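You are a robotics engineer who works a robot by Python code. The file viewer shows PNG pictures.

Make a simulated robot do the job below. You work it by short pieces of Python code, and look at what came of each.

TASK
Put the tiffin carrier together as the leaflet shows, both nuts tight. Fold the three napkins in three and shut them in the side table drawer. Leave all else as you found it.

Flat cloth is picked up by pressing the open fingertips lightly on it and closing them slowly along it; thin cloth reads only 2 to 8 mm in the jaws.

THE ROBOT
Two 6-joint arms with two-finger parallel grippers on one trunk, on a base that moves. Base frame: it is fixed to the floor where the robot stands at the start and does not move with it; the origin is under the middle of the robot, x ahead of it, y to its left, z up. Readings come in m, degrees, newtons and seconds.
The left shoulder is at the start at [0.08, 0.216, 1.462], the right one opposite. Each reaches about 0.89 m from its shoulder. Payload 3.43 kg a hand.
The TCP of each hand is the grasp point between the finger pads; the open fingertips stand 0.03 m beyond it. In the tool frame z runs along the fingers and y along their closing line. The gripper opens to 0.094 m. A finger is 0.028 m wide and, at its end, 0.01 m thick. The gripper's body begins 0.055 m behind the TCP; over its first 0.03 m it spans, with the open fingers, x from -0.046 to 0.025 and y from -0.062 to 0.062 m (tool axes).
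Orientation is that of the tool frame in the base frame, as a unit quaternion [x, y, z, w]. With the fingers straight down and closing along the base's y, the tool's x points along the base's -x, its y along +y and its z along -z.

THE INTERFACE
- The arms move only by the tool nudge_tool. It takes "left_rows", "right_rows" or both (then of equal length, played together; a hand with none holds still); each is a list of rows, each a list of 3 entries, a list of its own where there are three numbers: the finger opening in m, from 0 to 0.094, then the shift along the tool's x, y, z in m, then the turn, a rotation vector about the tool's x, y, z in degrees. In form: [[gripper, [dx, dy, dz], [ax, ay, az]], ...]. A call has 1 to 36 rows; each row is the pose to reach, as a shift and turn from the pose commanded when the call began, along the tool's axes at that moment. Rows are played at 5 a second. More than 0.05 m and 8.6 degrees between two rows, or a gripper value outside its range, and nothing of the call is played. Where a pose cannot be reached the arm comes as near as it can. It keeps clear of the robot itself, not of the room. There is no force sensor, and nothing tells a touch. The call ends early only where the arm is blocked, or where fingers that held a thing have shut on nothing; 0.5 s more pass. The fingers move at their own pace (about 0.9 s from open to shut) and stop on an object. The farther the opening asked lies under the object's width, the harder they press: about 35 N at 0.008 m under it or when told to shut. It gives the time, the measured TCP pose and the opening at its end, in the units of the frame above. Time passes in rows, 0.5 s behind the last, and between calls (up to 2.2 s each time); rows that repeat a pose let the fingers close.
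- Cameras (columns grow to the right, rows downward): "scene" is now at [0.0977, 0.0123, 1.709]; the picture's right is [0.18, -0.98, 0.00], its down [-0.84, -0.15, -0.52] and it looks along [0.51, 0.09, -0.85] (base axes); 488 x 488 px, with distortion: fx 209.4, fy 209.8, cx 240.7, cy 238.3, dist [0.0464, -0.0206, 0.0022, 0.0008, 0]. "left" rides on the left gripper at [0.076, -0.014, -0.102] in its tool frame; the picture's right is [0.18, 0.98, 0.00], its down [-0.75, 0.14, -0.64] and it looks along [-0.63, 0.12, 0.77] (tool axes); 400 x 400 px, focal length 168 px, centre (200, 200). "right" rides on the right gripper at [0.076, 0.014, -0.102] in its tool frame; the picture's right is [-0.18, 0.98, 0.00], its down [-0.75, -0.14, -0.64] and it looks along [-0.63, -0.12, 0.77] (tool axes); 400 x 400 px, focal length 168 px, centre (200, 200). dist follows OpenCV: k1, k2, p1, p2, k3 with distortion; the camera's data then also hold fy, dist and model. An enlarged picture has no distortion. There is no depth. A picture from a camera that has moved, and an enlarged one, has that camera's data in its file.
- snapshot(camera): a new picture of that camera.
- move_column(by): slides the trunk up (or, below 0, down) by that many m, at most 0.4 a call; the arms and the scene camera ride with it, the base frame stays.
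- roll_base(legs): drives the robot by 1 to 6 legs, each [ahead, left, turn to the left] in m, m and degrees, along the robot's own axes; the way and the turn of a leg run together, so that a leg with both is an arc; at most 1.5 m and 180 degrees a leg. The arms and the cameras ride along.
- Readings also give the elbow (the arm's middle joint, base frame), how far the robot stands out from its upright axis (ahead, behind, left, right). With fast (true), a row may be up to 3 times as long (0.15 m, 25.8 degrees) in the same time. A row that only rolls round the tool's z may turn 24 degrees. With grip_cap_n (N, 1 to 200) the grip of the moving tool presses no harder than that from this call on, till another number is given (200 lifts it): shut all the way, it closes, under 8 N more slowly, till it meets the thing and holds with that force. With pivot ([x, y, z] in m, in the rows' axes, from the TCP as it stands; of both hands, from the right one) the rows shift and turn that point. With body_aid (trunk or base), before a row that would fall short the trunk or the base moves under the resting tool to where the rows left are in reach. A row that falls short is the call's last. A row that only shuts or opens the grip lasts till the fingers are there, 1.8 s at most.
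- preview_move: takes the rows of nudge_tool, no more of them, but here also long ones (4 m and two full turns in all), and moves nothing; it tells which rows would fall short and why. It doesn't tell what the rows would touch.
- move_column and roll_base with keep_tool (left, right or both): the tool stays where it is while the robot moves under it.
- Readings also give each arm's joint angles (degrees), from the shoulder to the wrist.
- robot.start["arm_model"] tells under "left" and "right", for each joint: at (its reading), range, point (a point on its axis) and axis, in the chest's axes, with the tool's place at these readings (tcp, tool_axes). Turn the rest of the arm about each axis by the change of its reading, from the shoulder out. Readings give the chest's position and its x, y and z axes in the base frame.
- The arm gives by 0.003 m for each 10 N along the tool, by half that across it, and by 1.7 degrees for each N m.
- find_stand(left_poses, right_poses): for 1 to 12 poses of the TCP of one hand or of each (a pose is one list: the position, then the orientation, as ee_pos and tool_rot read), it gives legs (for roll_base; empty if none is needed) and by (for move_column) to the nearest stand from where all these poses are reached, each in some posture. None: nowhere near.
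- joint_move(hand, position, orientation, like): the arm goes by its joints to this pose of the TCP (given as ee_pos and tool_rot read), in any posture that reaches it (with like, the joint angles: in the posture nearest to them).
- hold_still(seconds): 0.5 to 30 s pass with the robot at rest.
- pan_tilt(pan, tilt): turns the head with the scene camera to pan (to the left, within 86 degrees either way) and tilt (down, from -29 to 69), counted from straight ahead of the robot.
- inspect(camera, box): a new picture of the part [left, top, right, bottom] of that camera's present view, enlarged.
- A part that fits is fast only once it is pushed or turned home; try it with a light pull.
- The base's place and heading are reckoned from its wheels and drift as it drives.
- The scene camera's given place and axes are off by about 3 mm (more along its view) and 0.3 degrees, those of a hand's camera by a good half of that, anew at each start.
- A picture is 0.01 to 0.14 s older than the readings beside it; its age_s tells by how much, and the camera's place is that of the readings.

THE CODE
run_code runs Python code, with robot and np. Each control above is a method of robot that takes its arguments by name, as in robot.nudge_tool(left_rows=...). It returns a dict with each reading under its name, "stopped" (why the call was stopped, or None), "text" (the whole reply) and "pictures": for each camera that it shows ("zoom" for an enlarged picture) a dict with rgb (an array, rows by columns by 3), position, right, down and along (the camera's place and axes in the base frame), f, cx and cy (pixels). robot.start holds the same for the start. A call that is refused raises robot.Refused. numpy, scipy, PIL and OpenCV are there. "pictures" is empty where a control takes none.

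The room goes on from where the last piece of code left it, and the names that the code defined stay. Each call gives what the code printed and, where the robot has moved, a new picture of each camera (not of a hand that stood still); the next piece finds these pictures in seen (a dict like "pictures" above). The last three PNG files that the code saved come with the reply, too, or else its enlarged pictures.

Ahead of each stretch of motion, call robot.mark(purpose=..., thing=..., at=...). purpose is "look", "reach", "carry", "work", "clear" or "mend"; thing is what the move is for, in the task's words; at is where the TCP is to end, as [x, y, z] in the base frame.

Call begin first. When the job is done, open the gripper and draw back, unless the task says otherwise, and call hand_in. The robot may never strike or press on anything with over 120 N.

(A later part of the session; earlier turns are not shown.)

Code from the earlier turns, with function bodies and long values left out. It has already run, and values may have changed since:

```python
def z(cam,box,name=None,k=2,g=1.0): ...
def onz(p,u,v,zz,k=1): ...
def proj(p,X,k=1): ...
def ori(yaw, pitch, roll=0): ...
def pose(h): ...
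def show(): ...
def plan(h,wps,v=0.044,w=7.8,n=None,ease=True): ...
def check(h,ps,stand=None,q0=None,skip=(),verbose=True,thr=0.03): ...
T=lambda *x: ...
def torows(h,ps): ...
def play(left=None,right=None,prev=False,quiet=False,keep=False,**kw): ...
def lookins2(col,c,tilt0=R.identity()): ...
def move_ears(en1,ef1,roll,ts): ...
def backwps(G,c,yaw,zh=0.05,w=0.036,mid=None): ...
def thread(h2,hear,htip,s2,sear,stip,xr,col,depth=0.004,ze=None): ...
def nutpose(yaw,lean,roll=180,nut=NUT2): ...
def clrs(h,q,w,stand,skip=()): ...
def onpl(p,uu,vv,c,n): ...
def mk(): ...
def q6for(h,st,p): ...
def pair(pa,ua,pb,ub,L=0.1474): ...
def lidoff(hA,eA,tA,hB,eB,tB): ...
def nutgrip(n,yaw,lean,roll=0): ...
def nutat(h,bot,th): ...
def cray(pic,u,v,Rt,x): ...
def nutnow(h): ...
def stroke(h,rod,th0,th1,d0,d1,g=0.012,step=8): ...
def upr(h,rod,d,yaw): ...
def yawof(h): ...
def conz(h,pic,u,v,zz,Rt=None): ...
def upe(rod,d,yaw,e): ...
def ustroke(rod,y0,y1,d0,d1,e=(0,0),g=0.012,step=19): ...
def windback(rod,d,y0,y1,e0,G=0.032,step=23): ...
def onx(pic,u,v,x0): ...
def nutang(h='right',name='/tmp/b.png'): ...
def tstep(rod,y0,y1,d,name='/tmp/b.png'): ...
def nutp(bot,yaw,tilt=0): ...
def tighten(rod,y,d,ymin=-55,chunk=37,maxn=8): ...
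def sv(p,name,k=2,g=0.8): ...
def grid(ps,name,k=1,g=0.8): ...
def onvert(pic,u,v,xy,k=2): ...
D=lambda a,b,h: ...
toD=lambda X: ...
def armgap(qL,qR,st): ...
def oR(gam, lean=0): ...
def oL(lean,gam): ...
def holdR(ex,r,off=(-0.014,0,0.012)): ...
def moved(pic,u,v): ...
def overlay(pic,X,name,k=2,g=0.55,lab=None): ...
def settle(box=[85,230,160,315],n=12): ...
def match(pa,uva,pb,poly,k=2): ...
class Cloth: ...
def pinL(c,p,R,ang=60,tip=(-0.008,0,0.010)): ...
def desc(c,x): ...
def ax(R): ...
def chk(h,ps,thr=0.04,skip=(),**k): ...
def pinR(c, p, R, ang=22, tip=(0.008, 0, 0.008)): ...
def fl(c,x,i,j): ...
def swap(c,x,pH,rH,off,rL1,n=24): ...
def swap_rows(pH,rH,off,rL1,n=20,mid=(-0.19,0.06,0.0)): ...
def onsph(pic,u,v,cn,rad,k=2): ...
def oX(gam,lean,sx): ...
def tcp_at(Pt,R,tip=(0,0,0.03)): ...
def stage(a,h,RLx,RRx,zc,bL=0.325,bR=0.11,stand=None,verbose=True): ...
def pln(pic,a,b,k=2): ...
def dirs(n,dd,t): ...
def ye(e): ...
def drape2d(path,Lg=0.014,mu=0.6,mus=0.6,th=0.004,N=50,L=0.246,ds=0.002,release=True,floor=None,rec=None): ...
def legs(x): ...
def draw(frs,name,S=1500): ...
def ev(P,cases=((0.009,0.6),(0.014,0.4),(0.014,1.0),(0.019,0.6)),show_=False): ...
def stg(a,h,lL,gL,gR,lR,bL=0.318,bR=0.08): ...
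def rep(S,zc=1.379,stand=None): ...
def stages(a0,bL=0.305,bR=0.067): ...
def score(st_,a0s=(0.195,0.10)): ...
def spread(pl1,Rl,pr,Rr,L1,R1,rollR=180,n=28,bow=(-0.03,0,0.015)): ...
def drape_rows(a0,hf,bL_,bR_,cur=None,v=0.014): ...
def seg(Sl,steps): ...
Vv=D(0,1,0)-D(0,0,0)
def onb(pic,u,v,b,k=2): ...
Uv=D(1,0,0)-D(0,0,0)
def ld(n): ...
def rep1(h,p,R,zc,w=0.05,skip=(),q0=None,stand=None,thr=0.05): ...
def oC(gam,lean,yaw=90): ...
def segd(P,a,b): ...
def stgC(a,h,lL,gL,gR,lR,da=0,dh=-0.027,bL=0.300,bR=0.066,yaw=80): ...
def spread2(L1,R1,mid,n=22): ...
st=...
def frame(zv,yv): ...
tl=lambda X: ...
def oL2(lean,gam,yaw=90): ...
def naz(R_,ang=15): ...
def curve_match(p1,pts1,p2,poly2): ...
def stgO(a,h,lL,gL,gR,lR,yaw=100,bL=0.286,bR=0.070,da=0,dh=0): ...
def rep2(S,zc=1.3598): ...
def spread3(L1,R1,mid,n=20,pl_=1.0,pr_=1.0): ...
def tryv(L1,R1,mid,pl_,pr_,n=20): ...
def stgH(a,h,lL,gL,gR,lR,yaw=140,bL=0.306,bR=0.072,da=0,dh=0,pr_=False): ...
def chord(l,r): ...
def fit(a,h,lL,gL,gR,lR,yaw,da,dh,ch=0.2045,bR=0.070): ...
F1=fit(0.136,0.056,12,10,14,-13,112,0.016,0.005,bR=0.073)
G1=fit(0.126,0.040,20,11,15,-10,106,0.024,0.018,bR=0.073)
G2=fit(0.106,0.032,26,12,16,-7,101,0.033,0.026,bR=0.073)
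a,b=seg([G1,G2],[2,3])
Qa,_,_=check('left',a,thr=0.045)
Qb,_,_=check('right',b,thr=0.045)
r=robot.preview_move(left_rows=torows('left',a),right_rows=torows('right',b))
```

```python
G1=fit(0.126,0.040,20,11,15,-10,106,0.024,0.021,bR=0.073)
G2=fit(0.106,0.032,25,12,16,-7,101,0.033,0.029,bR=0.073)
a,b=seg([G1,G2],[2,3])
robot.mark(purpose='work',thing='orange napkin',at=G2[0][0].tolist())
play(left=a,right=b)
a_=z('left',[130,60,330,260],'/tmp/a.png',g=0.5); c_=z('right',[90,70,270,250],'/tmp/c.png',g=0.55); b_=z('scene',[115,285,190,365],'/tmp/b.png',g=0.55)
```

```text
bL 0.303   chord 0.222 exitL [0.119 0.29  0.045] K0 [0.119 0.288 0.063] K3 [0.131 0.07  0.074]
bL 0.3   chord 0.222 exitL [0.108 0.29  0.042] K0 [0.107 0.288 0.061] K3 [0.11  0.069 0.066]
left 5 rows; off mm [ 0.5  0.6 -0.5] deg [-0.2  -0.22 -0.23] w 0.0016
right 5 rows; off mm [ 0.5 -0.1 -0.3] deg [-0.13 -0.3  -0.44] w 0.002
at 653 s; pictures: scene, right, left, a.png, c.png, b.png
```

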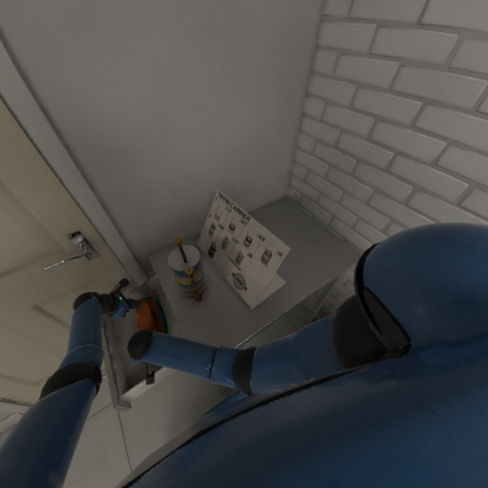

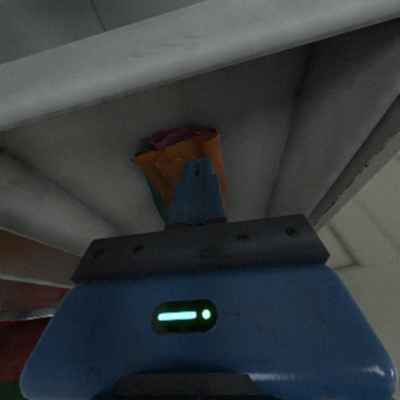

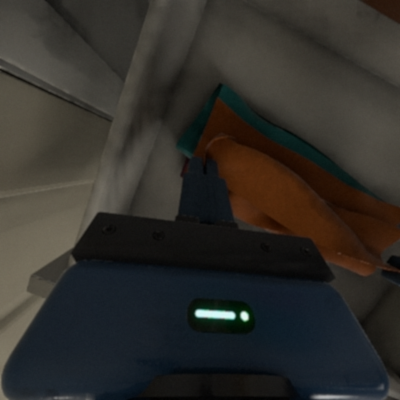

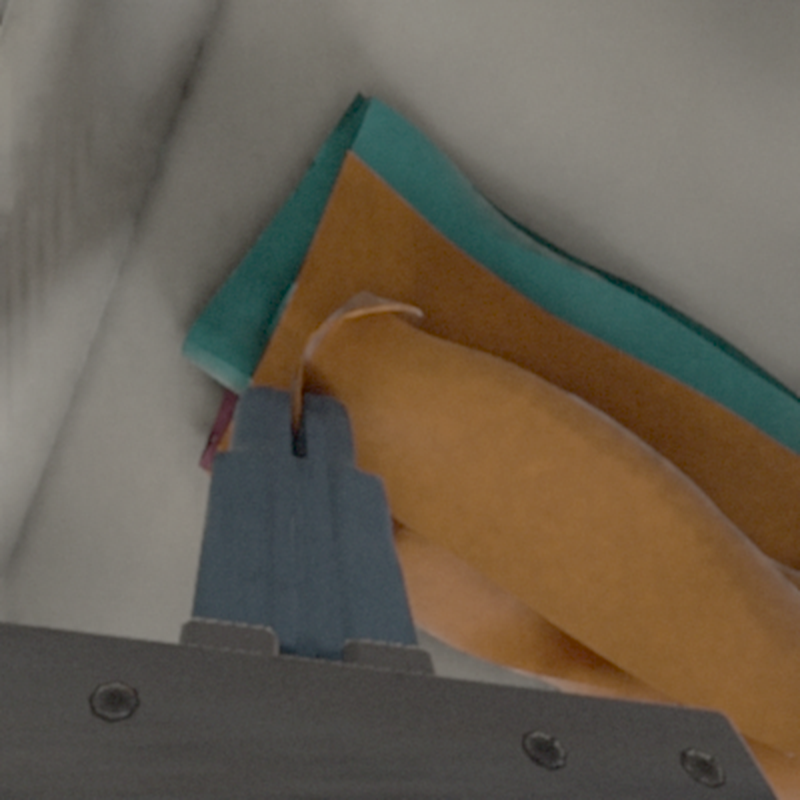

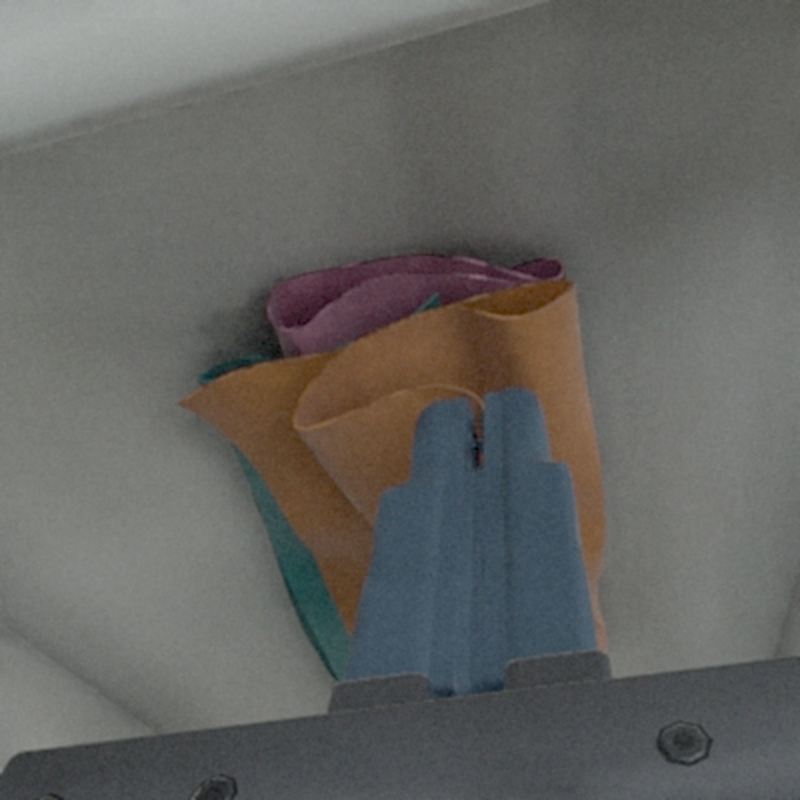

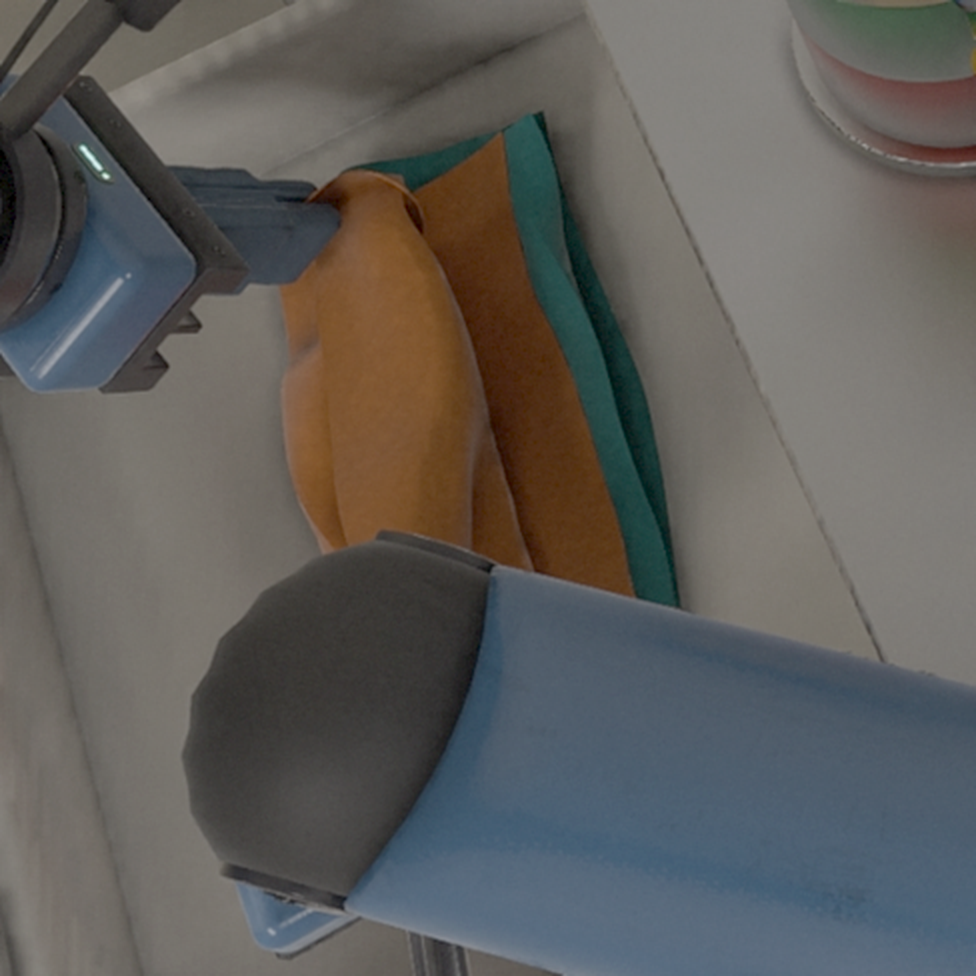

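```python
pl,Rl=pose('left');pr,Rr=pose('right')
Zv=np.array([0,0,1.])
dl=[(0,0,0,0.012),(0,0,0,0.02),(-0.003,0.006,0.008,0.022),(-0.007,0.012,0.022,0.022),(-0.012,0.014,0.05,0.022),(-0.016,0.012,0.085,0.022)]
dr=[(0,0,0,0.012),(0,0,0,0.02),(-0.006,0,0.008,0.022),(-0.013,-0.002,0.022,0.022),(-0.014,-0.004,0.05,0.022),(-0.004,-0.008,0.085,0.022)]
a=[(pl+u*Uv+v*Vv+h*Zv,Rl,g) for u,v,h,g in dl]; b=[(pr+u*Uv+v*Vv+h*Zv,Rr,g) for u,v,h,g in dr]
Qa,_,_=check('left',a,thr=0.04);Qb,_,_=check('right',b,thr=0.04); print([armgap(x,y,st) for x,y in zip(Qa,Qb)])
r=robot.preview_move(left_rows=torows('left',a),right_rows=torows('right',b)); print(r['text'])
if 'every row is in reach' in r['text']:
    robot.mark(purpose='clear',thing='orange napkin',at=a[-1][0].tolist())
    play(left=a,right=b)
    a_=z('left',[160,40,400,280],'/tmp/a.png',g=0.5); c_=z('right',[90,50,270,230],'/tmp/c.png',g=0.55); b_=z('scene',[115,285,190,365],'/tmp/b.png',g=0.55)
```

```text
left 6 rows, ik err 0.0 q end [  5.  33.   0.  57.  25. -79. 100.] min [  3.  33.   0.  35.  25. -79.  93.] max [  5.  37.   0.  57.  28. -62. 100.] step 10.0
   near: {('hand', 'dfront'): (0.032, 0), ('hand', 'dfar'): (0.038, 3)}
right 6 rows, ik err 0.0 q end [-48.  16.   0.  88.  -6. -88.  45.] min [-48.  16.   0.  71.  -7. -88.  45.] max [-47.  17.   0.  88.  -6. -72.  47.] step 8.0
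   near: {}
[0.036, 0.036, 0.032, 0.026, 0.019, 0.029]
every row is in reach
left 6 rows; off mm [-0.7 -0.5 -1. ] deg [-0.11 -0.02 -0.03] w 0.0207
right 6 rows; off mm [ 0.3  0.2 -0.1] deg [-0.15 -0.03  0.17] w 0.0226
at 655 s; pictures: scene, right, left, a.png, c.png, b.png
```

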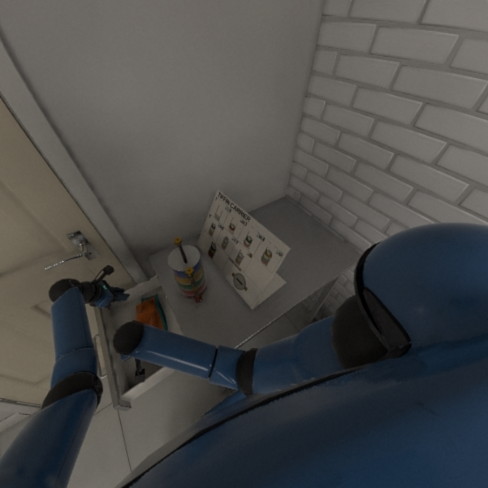

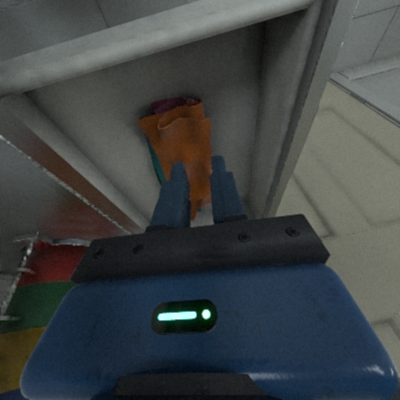

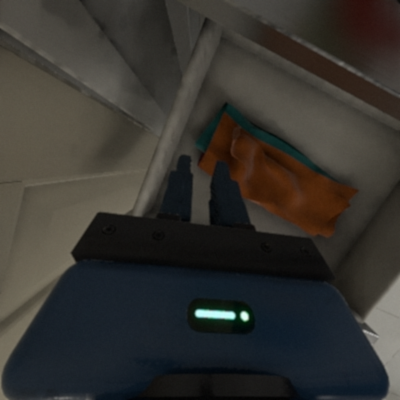

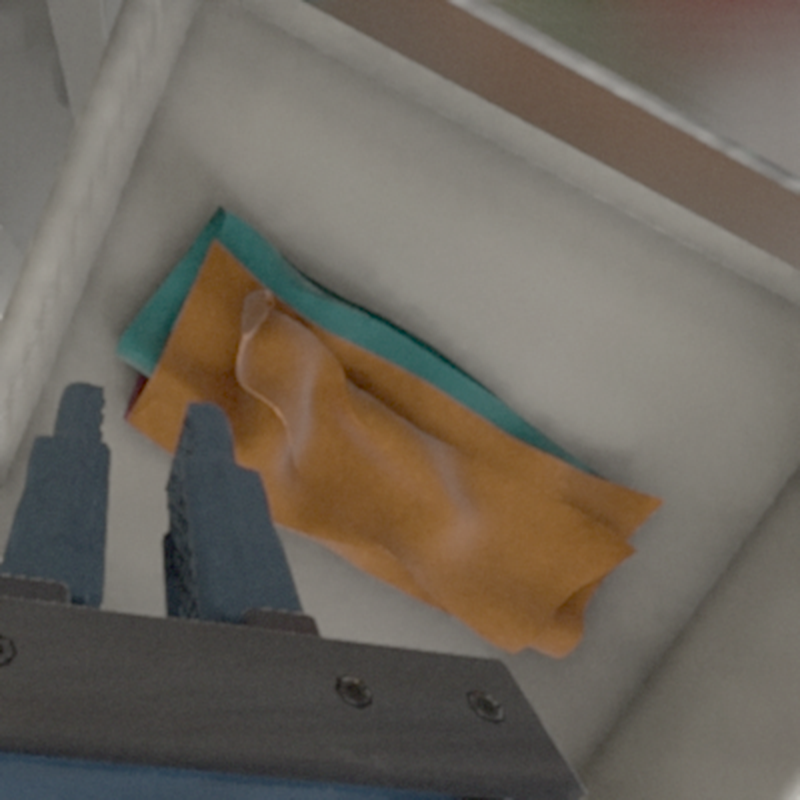

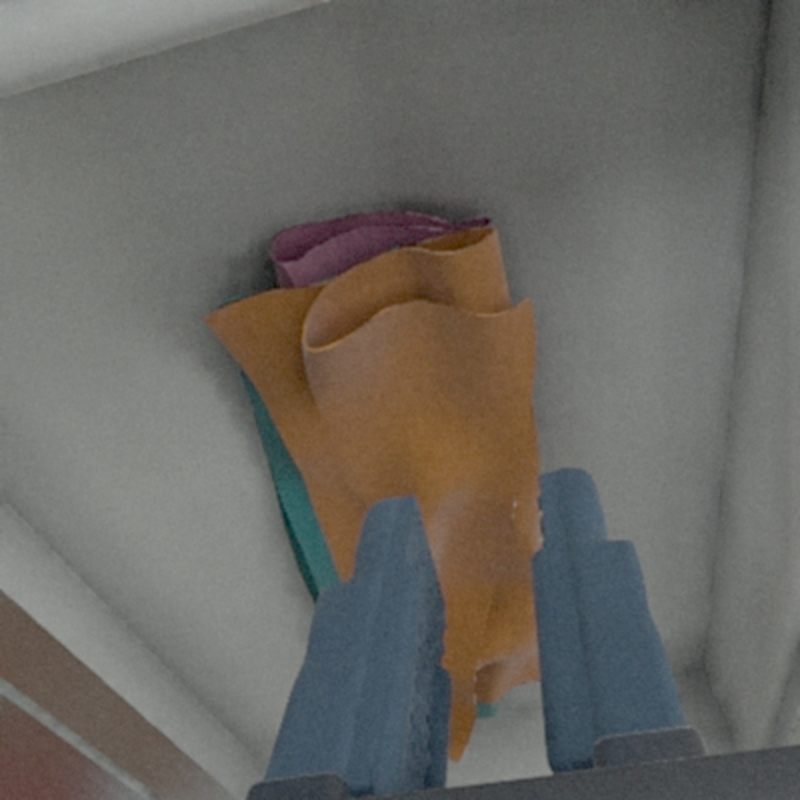

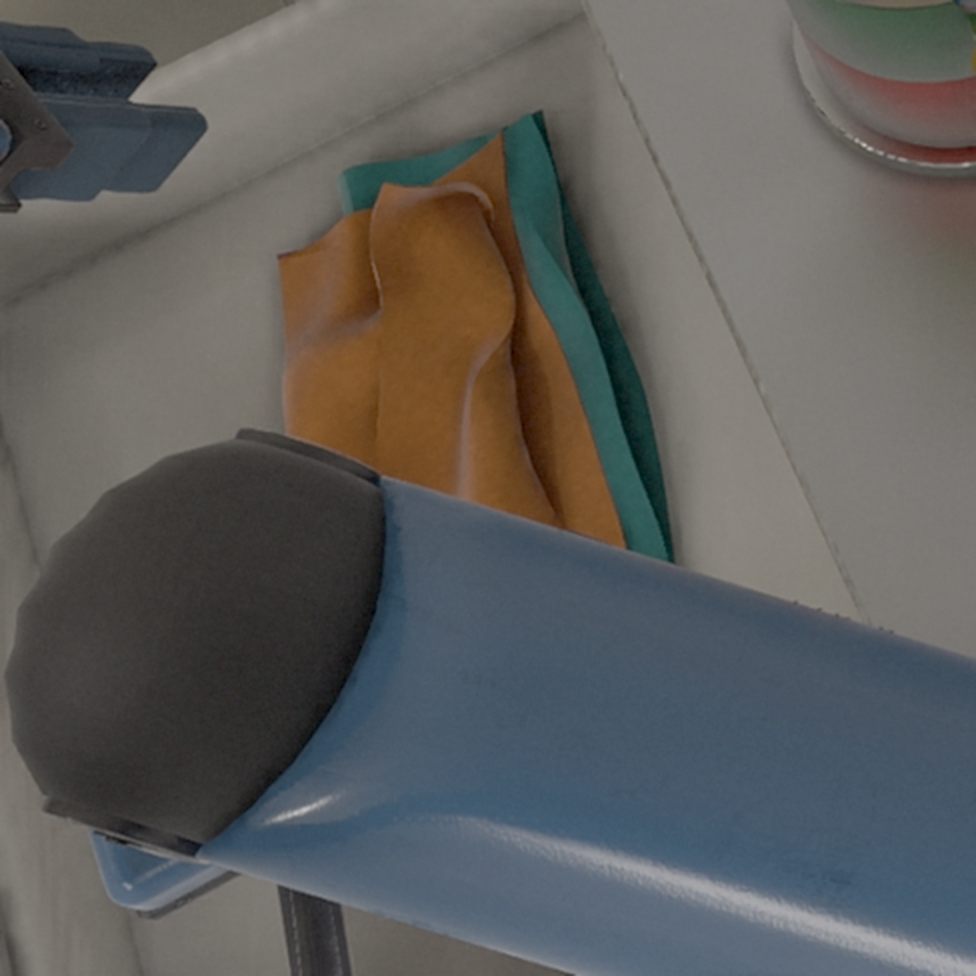

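```python
a_=z('left',[190,90,310,210],'/tmp/a.png',g=0.5); c_=z('right',[165,170,225,230],'/tmp/c.png',g=0.5); b_=z('scene',[128,290,168,330],'/tmp/b.png',g=0.55)
```

```text
at 655 s; pictures: a.png, c.png, b.png
```

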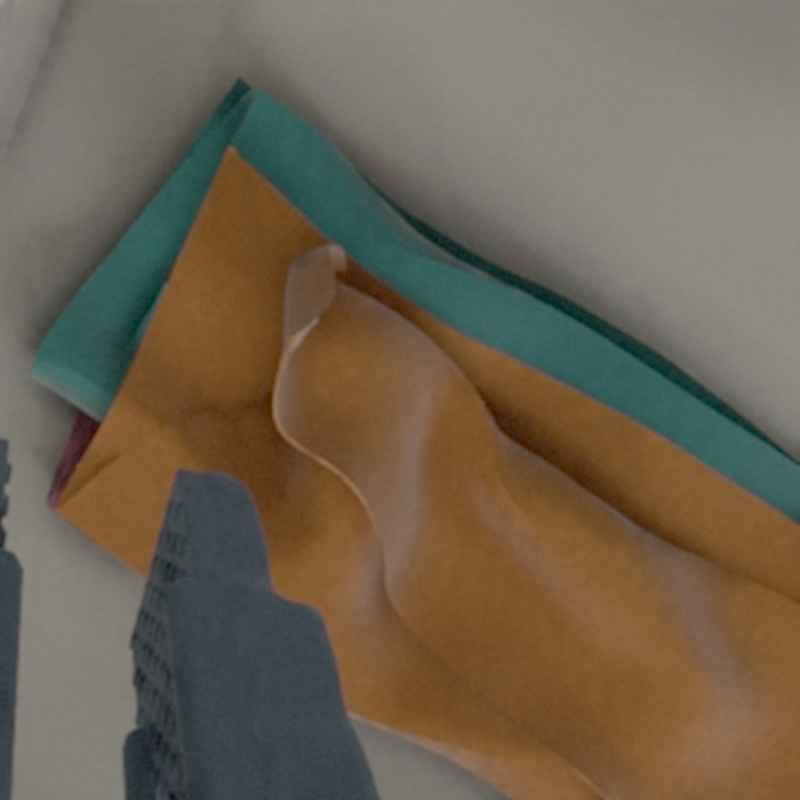

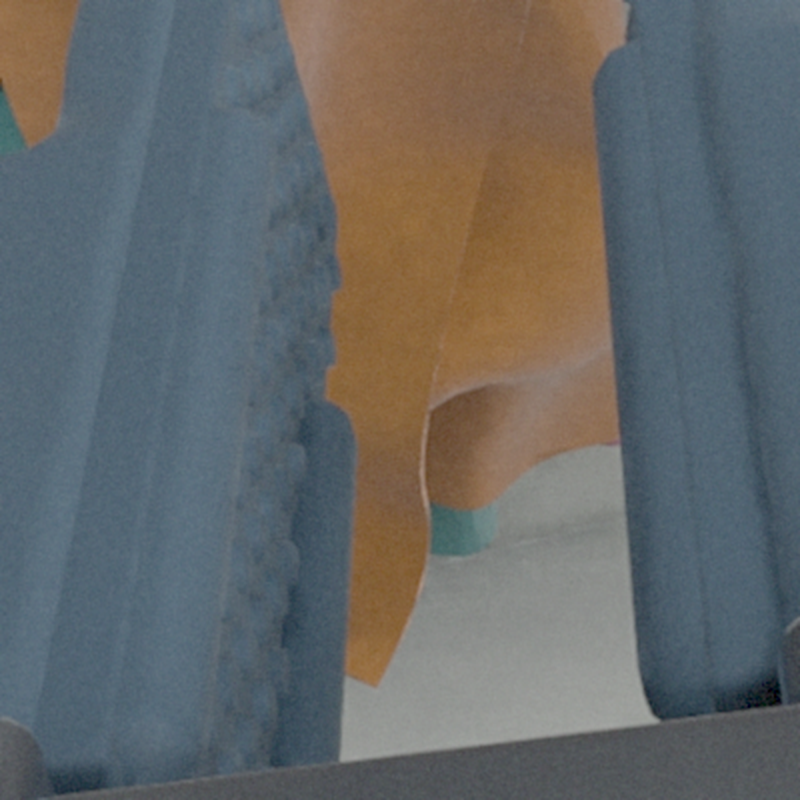

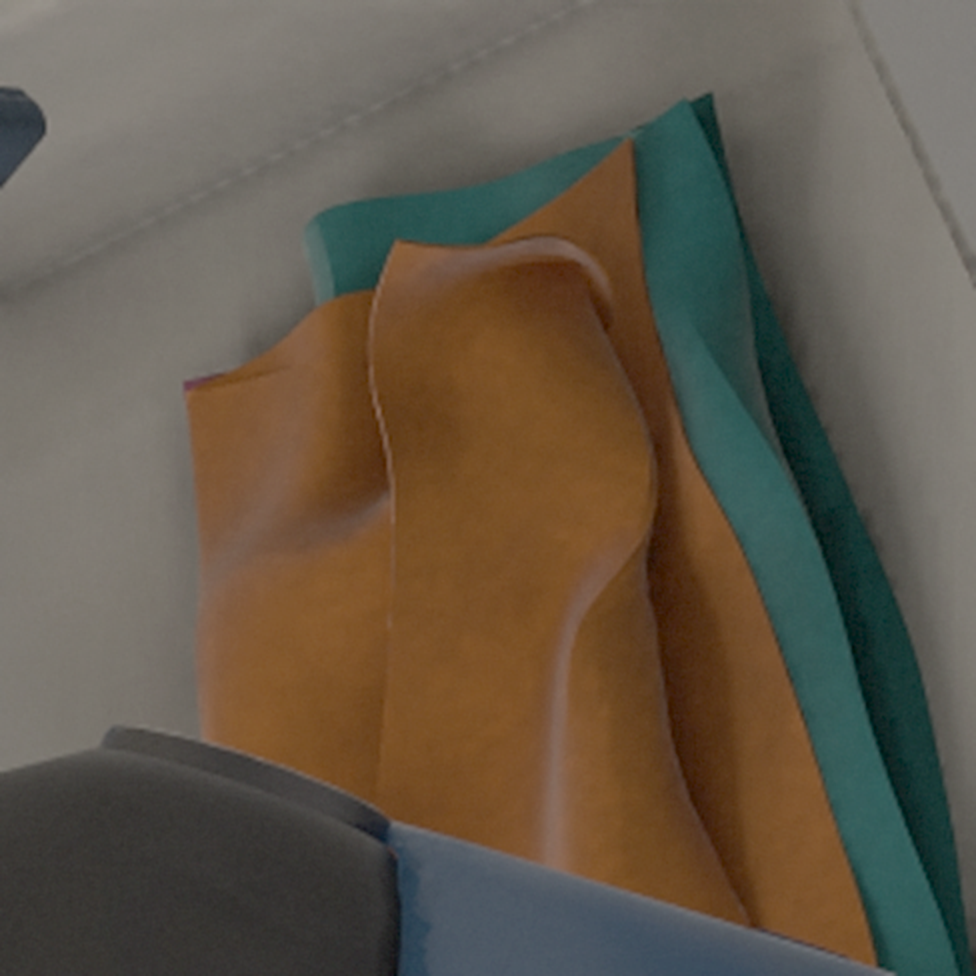

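```python
X,res=T((a_,318,320),(b_,396,239),(c_,378,687)); print('K0',toD(X).round(3),res); K0=X
P=match(a_,[(295,345),(275,410),(300,450),(350,483),(378,540),(388,595),(440,660),(520,725),(590,780)],b_,[(396,239),(380,280),(370,330),(372,380),(385,440),(393,520),(392,600),(383,700),(378,790)]); print('e2',[toD(x).round(3) for x in P])
P=match(b_,[(440,244),(500,243),(550,237),(590,258),(612,300)],a_,[(318,320),(330,298),(336,275),(330,250),(343,250),(345,265)]); print('e1',[toD(x).round(3) for x in P])
P=match(b_,[(500,243),(550,237),(590,258),(612,300)],a_,[(285,340),(287,280),(300,256),(330,245),(345,255),(345,270)]); print('e1b',[toD(x).round(3) for x in P])
for hh in (0.03,0.04,0.05): print(hh,'fold2',[toD(onz(a_,u,v,0.7+hh,2)).round(3) for u,v in [(345,285),(420,330),(490,410),(560,475),(650,535),(790,598)]])
```

```text
K0 [0.151 0.28  0.07 ] [0.00222354104382353, 0.0035380239281133773, 0.003243650736814099]
(295, 345) [0.4528 0.1954 0.7668] 0.0001
(275, 410) [0.4441 0.1902 0.7474] 0.0
(300, 450) [0.4414 0.1799 0.7367] 0.0001
(350, 483) [0.4408 0.1674 0.7388] 0.0001
(378, 540) [0.4348 0.1533 0.7297] 0.0
(388, 595) [0.4267 0.1409 0.7166] 0.0001
(440, 660) [0.4233 0.1258 0.7259] 0.0036
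(520, 725) [0.4241 0.1127 0.7489] 0.0083
(590, 780) [0.4249 0.103  0.7665] 0.0115
e2 [array([0.147, 0.28 , 0.067]), array([0.138, 0.276, 0.047]), array([0.134, 0.266, 0.037]), array([0.132, 0.253, 0.039]), array([0.125, 0.24 , 0.03 ]), array([0.115, 0.228, 0.017]), array([0.11 , 0.214, 0.026]), array([0.109, 0.201, 0.049]), array([0.109, 0.191, 0.067])]
(440, 244) [0.4642 0.1955 0.7704] 0.0
(500, 243) [0.4715 0.198  0.7593] 0.0
(550, 237) [0.4762 0.1989 0.7509] 0.0024
(590, 258) [0.4795 0.1982 0.74  ] 0.0027
(612, 300) [0.4809 0.1964 0.7288] 0.0009
e1 [array([0.158, 0.279, 0.07 ]), array([0.166, 0.28 , 0.059]), array([0.171, 0.281, 0.051]), array([0.174, 0.28 , 0.04 ]), array([0.175, 0.278, 0.029])]
(500, 243) [0.4704 0.2015 0.7539] 0.0
(550, 237) [0.4765 0.1992 0.7509] 0.0019
(590, 258) [0.4799 0.1985 0.74  ] 0.0023
(612, 300) [0.4813 0.1967 0.7288] 0.0004
e1b [array([0.165, 0.284, 0.054]), array([0.171, 0.281, 0.051]), array([0.174, 0.28 , 0.04 ]), array([0.176, 0.278, 0.029])]
0.03 fold2 [array([0.169, 0.271, 0.03 ]), array([0.168, 0.253, 0.03 ]), array([0.159, 0.231, 0.03 ]), array([0.153, 0.21 , 0.03 ]), array([0.15 , 0.186, 0.03 ]), array([0.151, 0.15 , 0.03 ])]
0.04 fold2 [array([0.167, 0.273, 0.04 ]), array([0.165, 0.255, 0.04 ]), array([0.157, 0.234, 0.04 ]), array([0.152, 0.214, 0.04 ]), array([0.149, 0.19 , 0.04 ]), array([0.149, 0.156, 0.04 ])]
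0.05 fold2 [array([0.164, 0.274, 0.05 ]), array([0.163, 0.257, 0.05 ]), array([0.155, 0.237, 0.05 ]), array([0.15 , 0.218, 0.05 ]), array([0.147, 0.195, 0.05 ]), array([0.148, 0.162, 0.05 ])]
at 655 s; pictures: none, as the robot has not moved
```

```python
RP=oL2(14,8,92); tip0=np.array([0.0,0,0.016])
pP=K0-RP.apply(tip0); pA=pP-RP.apply([0,0,0.035])
a=plan('left',[(pA,RP,0.022)],n=9)
pr,Rr=pose('right'); pRest=np.array([0.74,-0.14,1.02]); RRest=ori(95,22,0)
b=plan('right',[(pr+np.array([0.05,-0.035,0.075]),ori(100,18,0),0.03),(pRest,RRest,0.05)]); n=len(b); a=plan('left',[(pA,RP,0.022)],n=n)
Qa,_,_=check('left',a,thr=0.05);Qb,_,_=check('right',b,thr=0.06); print([armgap(x,y,st) for x,y in zip(Qa,Qb)])
RE=oL2(26,12,128); pE=D(0.116,0.305,0.043)-RE.apply([0,0,0.03]); print(rep1('left',pE,RE,1.3598,w=0.02),rep1('left',pP,RP,1.3598,w=0.022))
r=robot.preview_move(left_rows=torows('left',a),right_rows=torows('right',b)); print(r['text'])
```

```text
left 10 rows, ik err 0.0 q end [ -5.  32.   0.  54.  13. -76.  99.] min [ -5.  32.   0.  54.  13. -79.  99.] max [  4.  33.   0.  57.  25. -76. 100.] step 1.0
   near: {}
right 10 rows, ik err 0.0421 q end [ -24.  -15.    0.  147.  -11. -115.   16.] min [ -50.  -15.    0.   93.  -15. -115.   16.] max [-24.  14.   0. 147.  -8. -93.  43.] step 9.0
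   near: {}
[0.027, 0.026, 0.042, 0.067, 0.096, 0.128, 0.163, 0.192, 0.214, 0.228]
(array([  3.,  47.,   0.,  12.,  33., -51., 112.]), 0.0, {'hand-dfront': 0.018, 'hand-dfar': 0.035}) (array([ -5.,  37.,   0.,  40.,  14., -67.,  98.]), 0.0, {})
right hand would fall short: row 6, 7, 8, 9, 10 (row 6: joint 5 at its end (1 is at the shoulder); short by 0.042 m and 1.0 degrees; the last pose is in reach with the trunk moved by 0.1 m; with body_aid the robot looks for a place from which the rows are in reach)
at 655 s; pictures: scene
```

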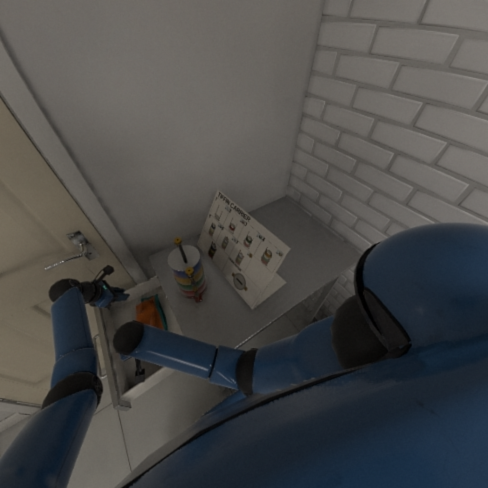

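```python
for p_,R_ in [((0.70,-0.07,1.0),ori(100,35,0)),((0.68,-0.09,0.98),ori(105,35,0)),((0.72,-0.08,0.96),ori(98,35,0))]: print(p_,rep1('right',p_,R_,1.3598,w=0.05))
RE=oL2(20,17,125); pE=D(0.116,0.305,0.043)-RE.apply([0,0,0.03]); print(rep1('left',pE,RE,1.3598,w=0.02))
pRest=np.array([0.70,-0.085,0.98]); RRest=ori(100,35,0)
b=plan('right',[(pr+np.array([0.06,-0.035,0.075]),ori(100,22,0),0.03),(pRest,RRest,0.05)]); n=len(b); a=plan('left',[(pA,RP,0.022)],n=n)
Qa,_,_=check('left',a,thr=0.05);Qb,eb,wb=check('right',b,thr=0.07); print([armgap(x,y,st) for x,y in zip(Qa,Qb)])
r=robot.preview_move(left_rows=torows('left',a),right_rows=torows('right',b)); print(r['text'])
```

```text
(0.7, -0.07, 1.0) (array([-25., -17.,   0., 145., -10., -94.,  14.]), 0.0, {})
(0.68, -0.09, 0.98) (array([-30., -21.,   0., 144., -10., -89.,  15.]), 0.0, {})
(0.72, -0.08, 0.96) (array([-22., -24.,   0., 141., -10., -84.,  15.]), 0.0, {})
(array([  1.,  34.,   0.,  39.,  22., -56., 121.]), 0.0, {'hand-dfront': 0.026, 'hand-dfar': 0.036})
left 9 rows, ik err 0.0 q end [ -5.  32.   0.  54.  13. -76.  99.] min [ -5.  32.   0.  54.  13. -79.  99.] max [  4.  33.   0.  57.  25. -76. 100.] step 2.0
   near: {}
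right 9 rows, ik err 0.0 q end [-27. -22.   0. 144. -11. -89.  17.] min [ -50.  -22.    0.   93.  -19. -104.   17.] max [-27.  14.   0. 144.  -8. -89.  44.] step 9.0
   near: {}
[0.028, 0.028, 0.041, 0.068, 0.099, 0.131, 0.166, 0.195, 0.209]
every row is in reach
at 655 s; pictures: scene
```

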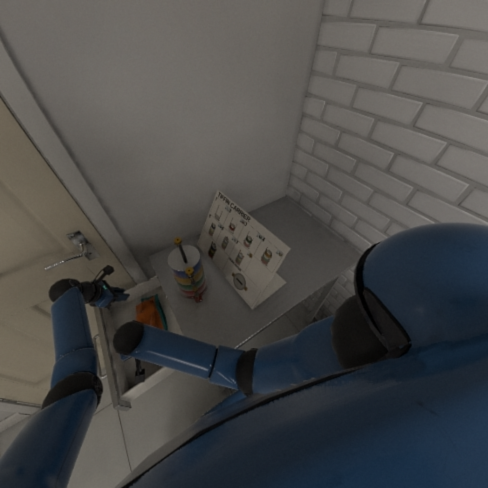

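```python
robot.mark(purpose='mend',thing='corner of the orange napkin',at=pP.tolist())
play(left=a,right=b)
a_=z('left',[150,90,270,210],'/tmp/a.png',g=0.5); b_=z('scene',[120,285,195,365],'/tmp/b.png',g=0.55); print(np.round(proj(a_,K0,2)),np.round(proj(b_,K0,2)))
```

```text
left 9 rows; off mm [ 0.5 -0.   0.4] deg [ 0.12 -0.02  0.13] w 0.0207
right 9 rows; off mm [-0.1 -1.  -0.2] deg [0.26 0.14 0.16] w 0.0488
[[334. 474.]] [[324. 193.]]
at 658 s; pictures: scene, right, left, a.png, b.png
```

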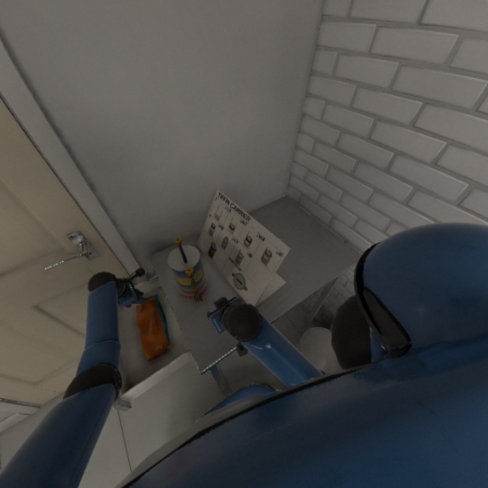

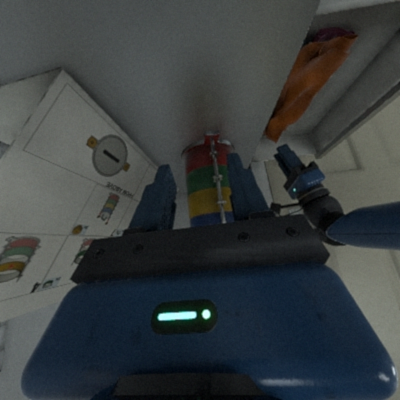

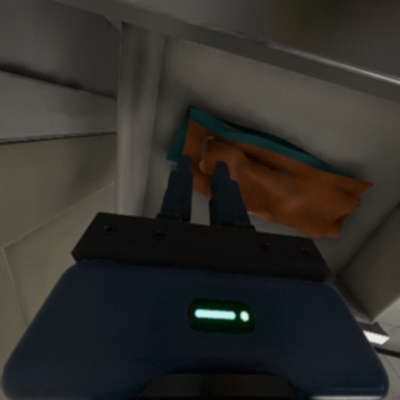

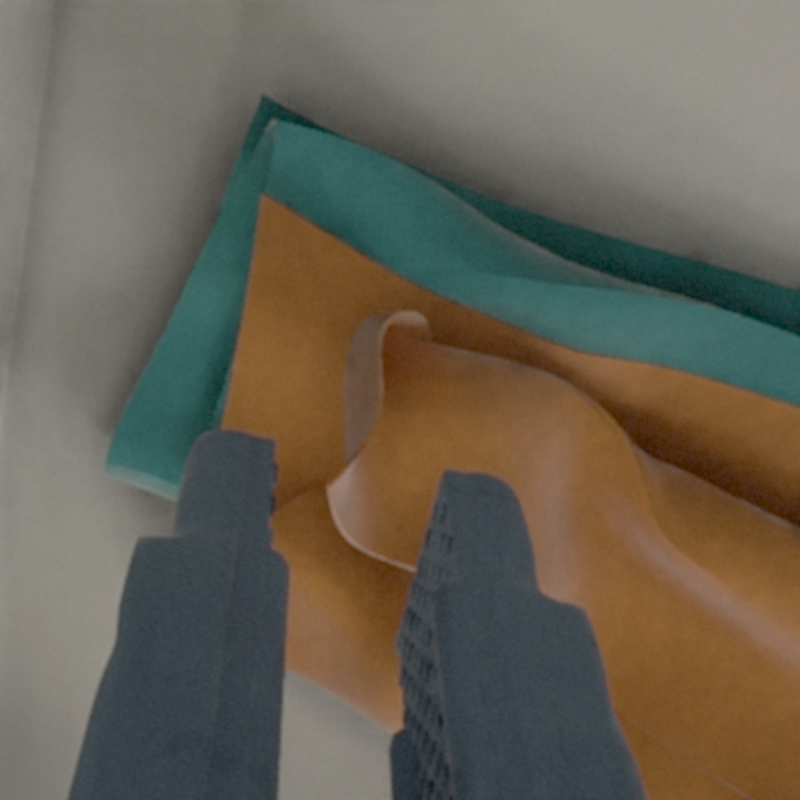

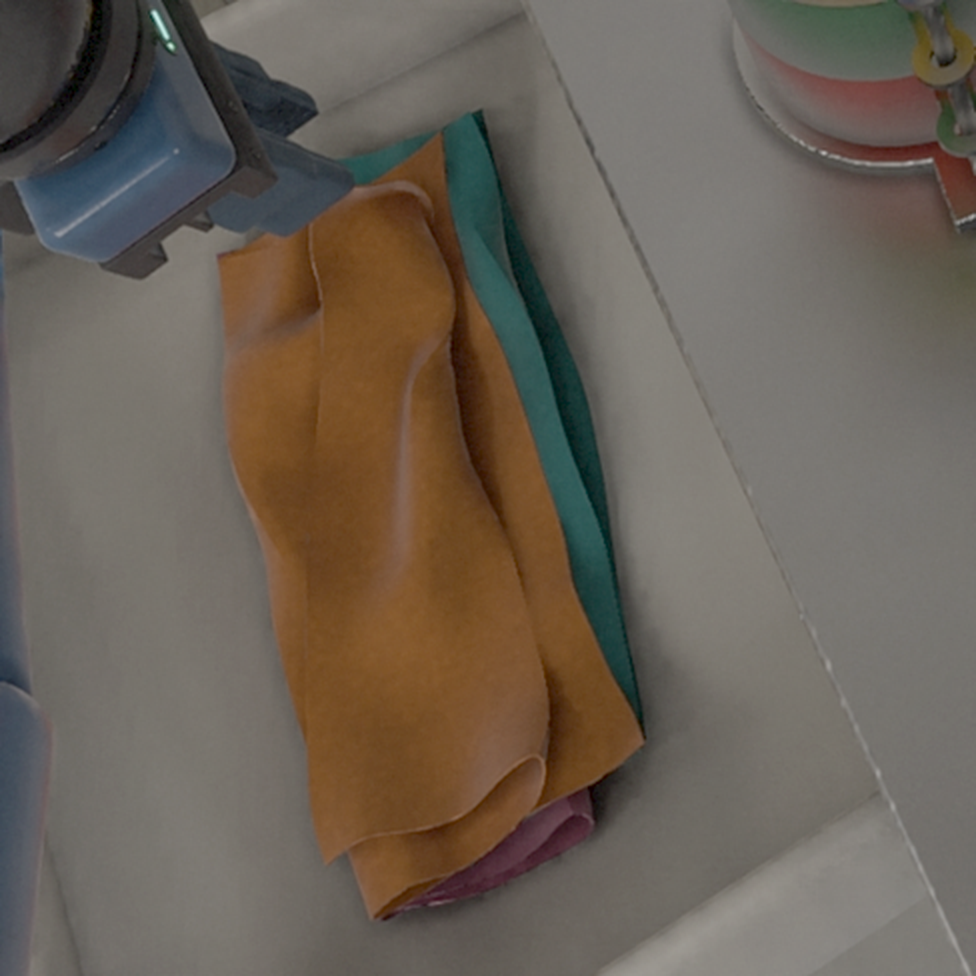

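```python
c_=z('right',[255,20,365,170],'/tmp/c.png',g=0.5); print(np.round(proj(c_,K0,2)))
pl,Rl=pose('left')
for hh in (0.06,0.065,0.07,0.075): X=onz(a_,328,487,0.7+hh,2); print(hh,toD(X).round(3),Rl.inv().apply(X-pl).round(4),np.round(proj(c_,X,2)))
```

```text
[[225. 661.]]
0.06 [0.147 0.281 0.06 ] [-0.0071  0.0003  0.0596] [[229. 645.]]
0.065 [0.148 0.281 0.065] [-0.0047 -0.0001  0.055 ] [[229. 653.]]
0.07 [0.149 0.281 0.07 ] [-0.0024 -0.0005  0.0505] [[229. 662.]]
0.075 [0.15  0.281 0.075] [-0.0001 -0.0009  0.0459] [[229. 670.]]
at 658 s; pictures: c.png
```

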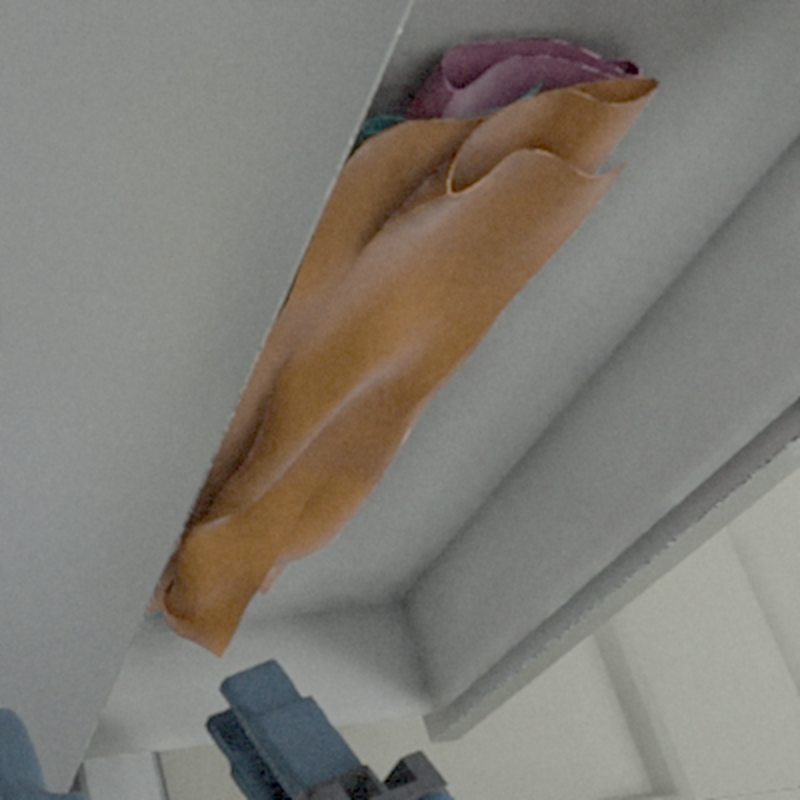

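```python
pg=pl+Rl.apply([-0.001,0,0.036])
a=plan('left',[(pg,RP,0.022)],v=0.018)+[(pg,RP,0.0),(pg,RP,0.0)]
robot.mark(purpose='mend',thing='corner of the orange napkin',at=pg.tolist())
play(left=a)
a_=z('left',[150,100,270,220],'/tmp/a.png',g=0.5); c_=z('right',[255,100,325,170],'/tmp/c.png',g=0.5); show()
```

```text
left 6 rows; off mm [-0.3 -0.1  0.2] deg [ 0.08 -0.1  -0.46] w 0.0016
left [0.4527 0.1937 0.7844] z [ 0.225  0.165 -0.96 ] y [ 0.17  -0.977 -0.128] w 0.0016 q [-5.2, 36.6, 0.0, 40.1, 13.8, -67.0, 96.9] elb [0.394, -0.14, 1.091]
right [ 0.6998 -0.086   0.9798] z [-0.103  0.569 -0.816] y [-0.985 -0.175  0.002] w 0.0488 q [-27.4, -22.0, 0.0, 144.1, -11.4, -88.5, 17.0] elb [0.866, -0.452, 1.01]
base [0.6034, -0.4555, 92.9] chest [0.6035, -0.4547, 1.3598] out [0.7, 0.36, 0.37, 0.34] t 659.8
at 660 s; pictures: scene, left, a.png, c.png
```

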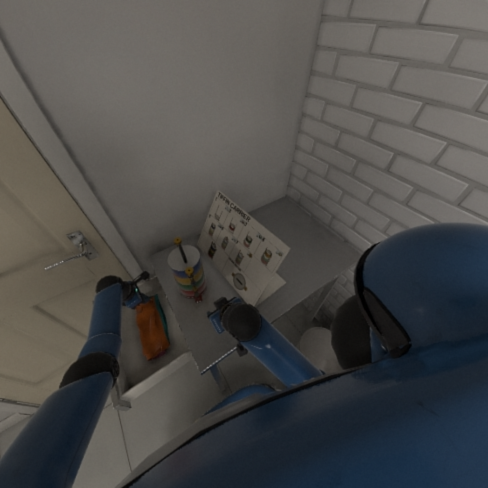

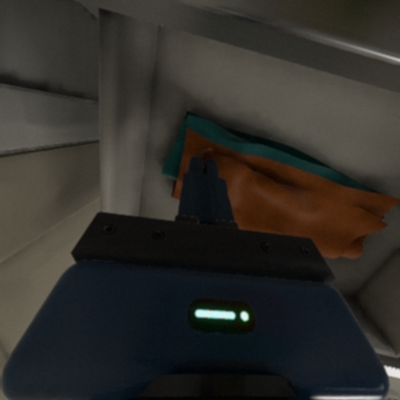

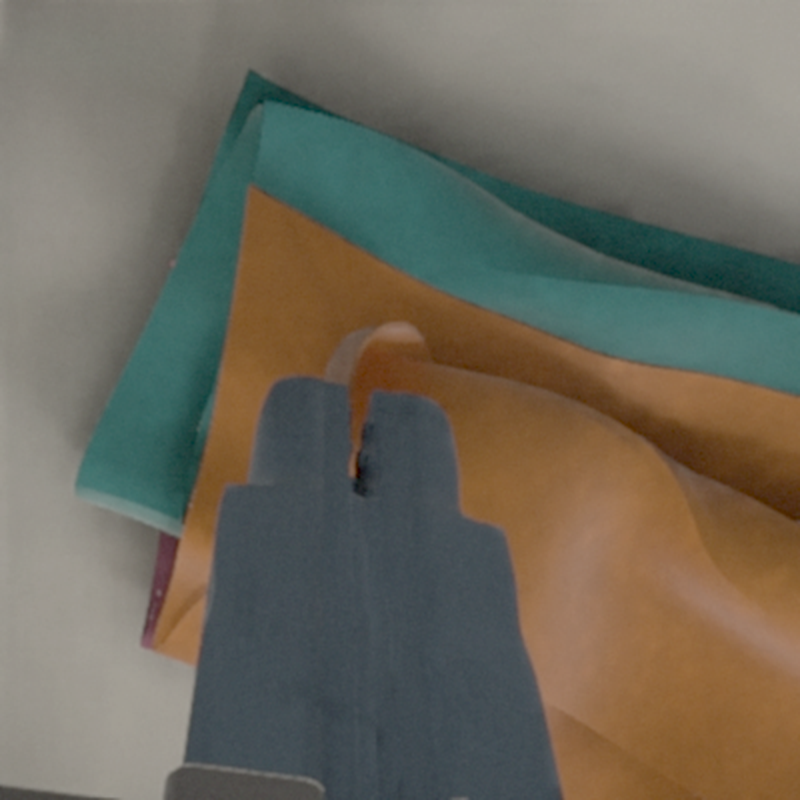

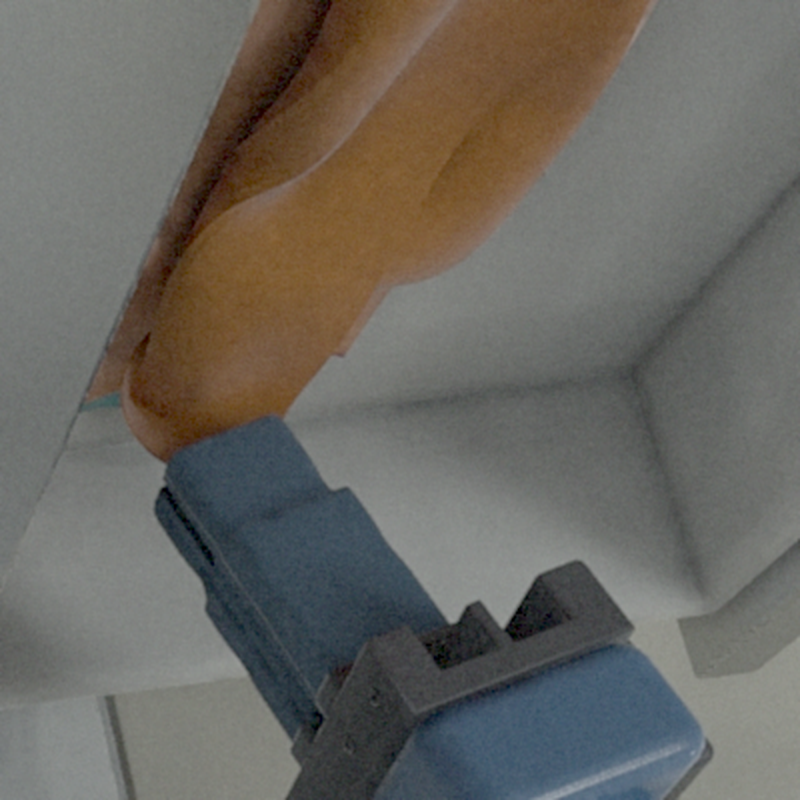

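```python
tp=np.array([0,0,0.03]); print(toD(pose('left')[0]+pose('left')[1].apply(tp)))
RM=oL2(17,13,105); RE=oL2(20,17,120)
pM=D(0.131,0.298,0.054)-RM.apply(tp); pE=D(0.113,0.307,0.044)-RE.apply(tp)
a=plan('left',[(pM,RM,0.0),(pE,RE,0.0)],v=0.012)
check('left',a,thr=0.04)
robot.mark(purpose='work',thing='corner of the orange napkin',at=pE.tolist())
play(left=a)
a_=z('left',[160,70,400,310],'/tmp/a.png',g=0.5); c_=z('right',[255,20,365,170],'/tmp/c.png',g=0.5); b_=z('scene',[120,285,195,365],'/tmp/b.png',g=0.55)
```

```text
[0.154  0.2823 0.0556]
left 6 rows, ik err 0.0 q end [  1.  34.   0.  39.  22. -57. 116.] min [ -4.  34.   0.  39.  14. -66.  99.] max [  1.  36.   0.  41.  22. -57. 116.] step 4.0
   near: {('hand', 'dfront'): (0.025, 5)}
left 6 rows; off mm [-0.3 -0.   0.2] deg [-0.14  0.16  0.17] w 0.0016
at 661 s; pictures: scene, left, a.png, c.png, b.png
```

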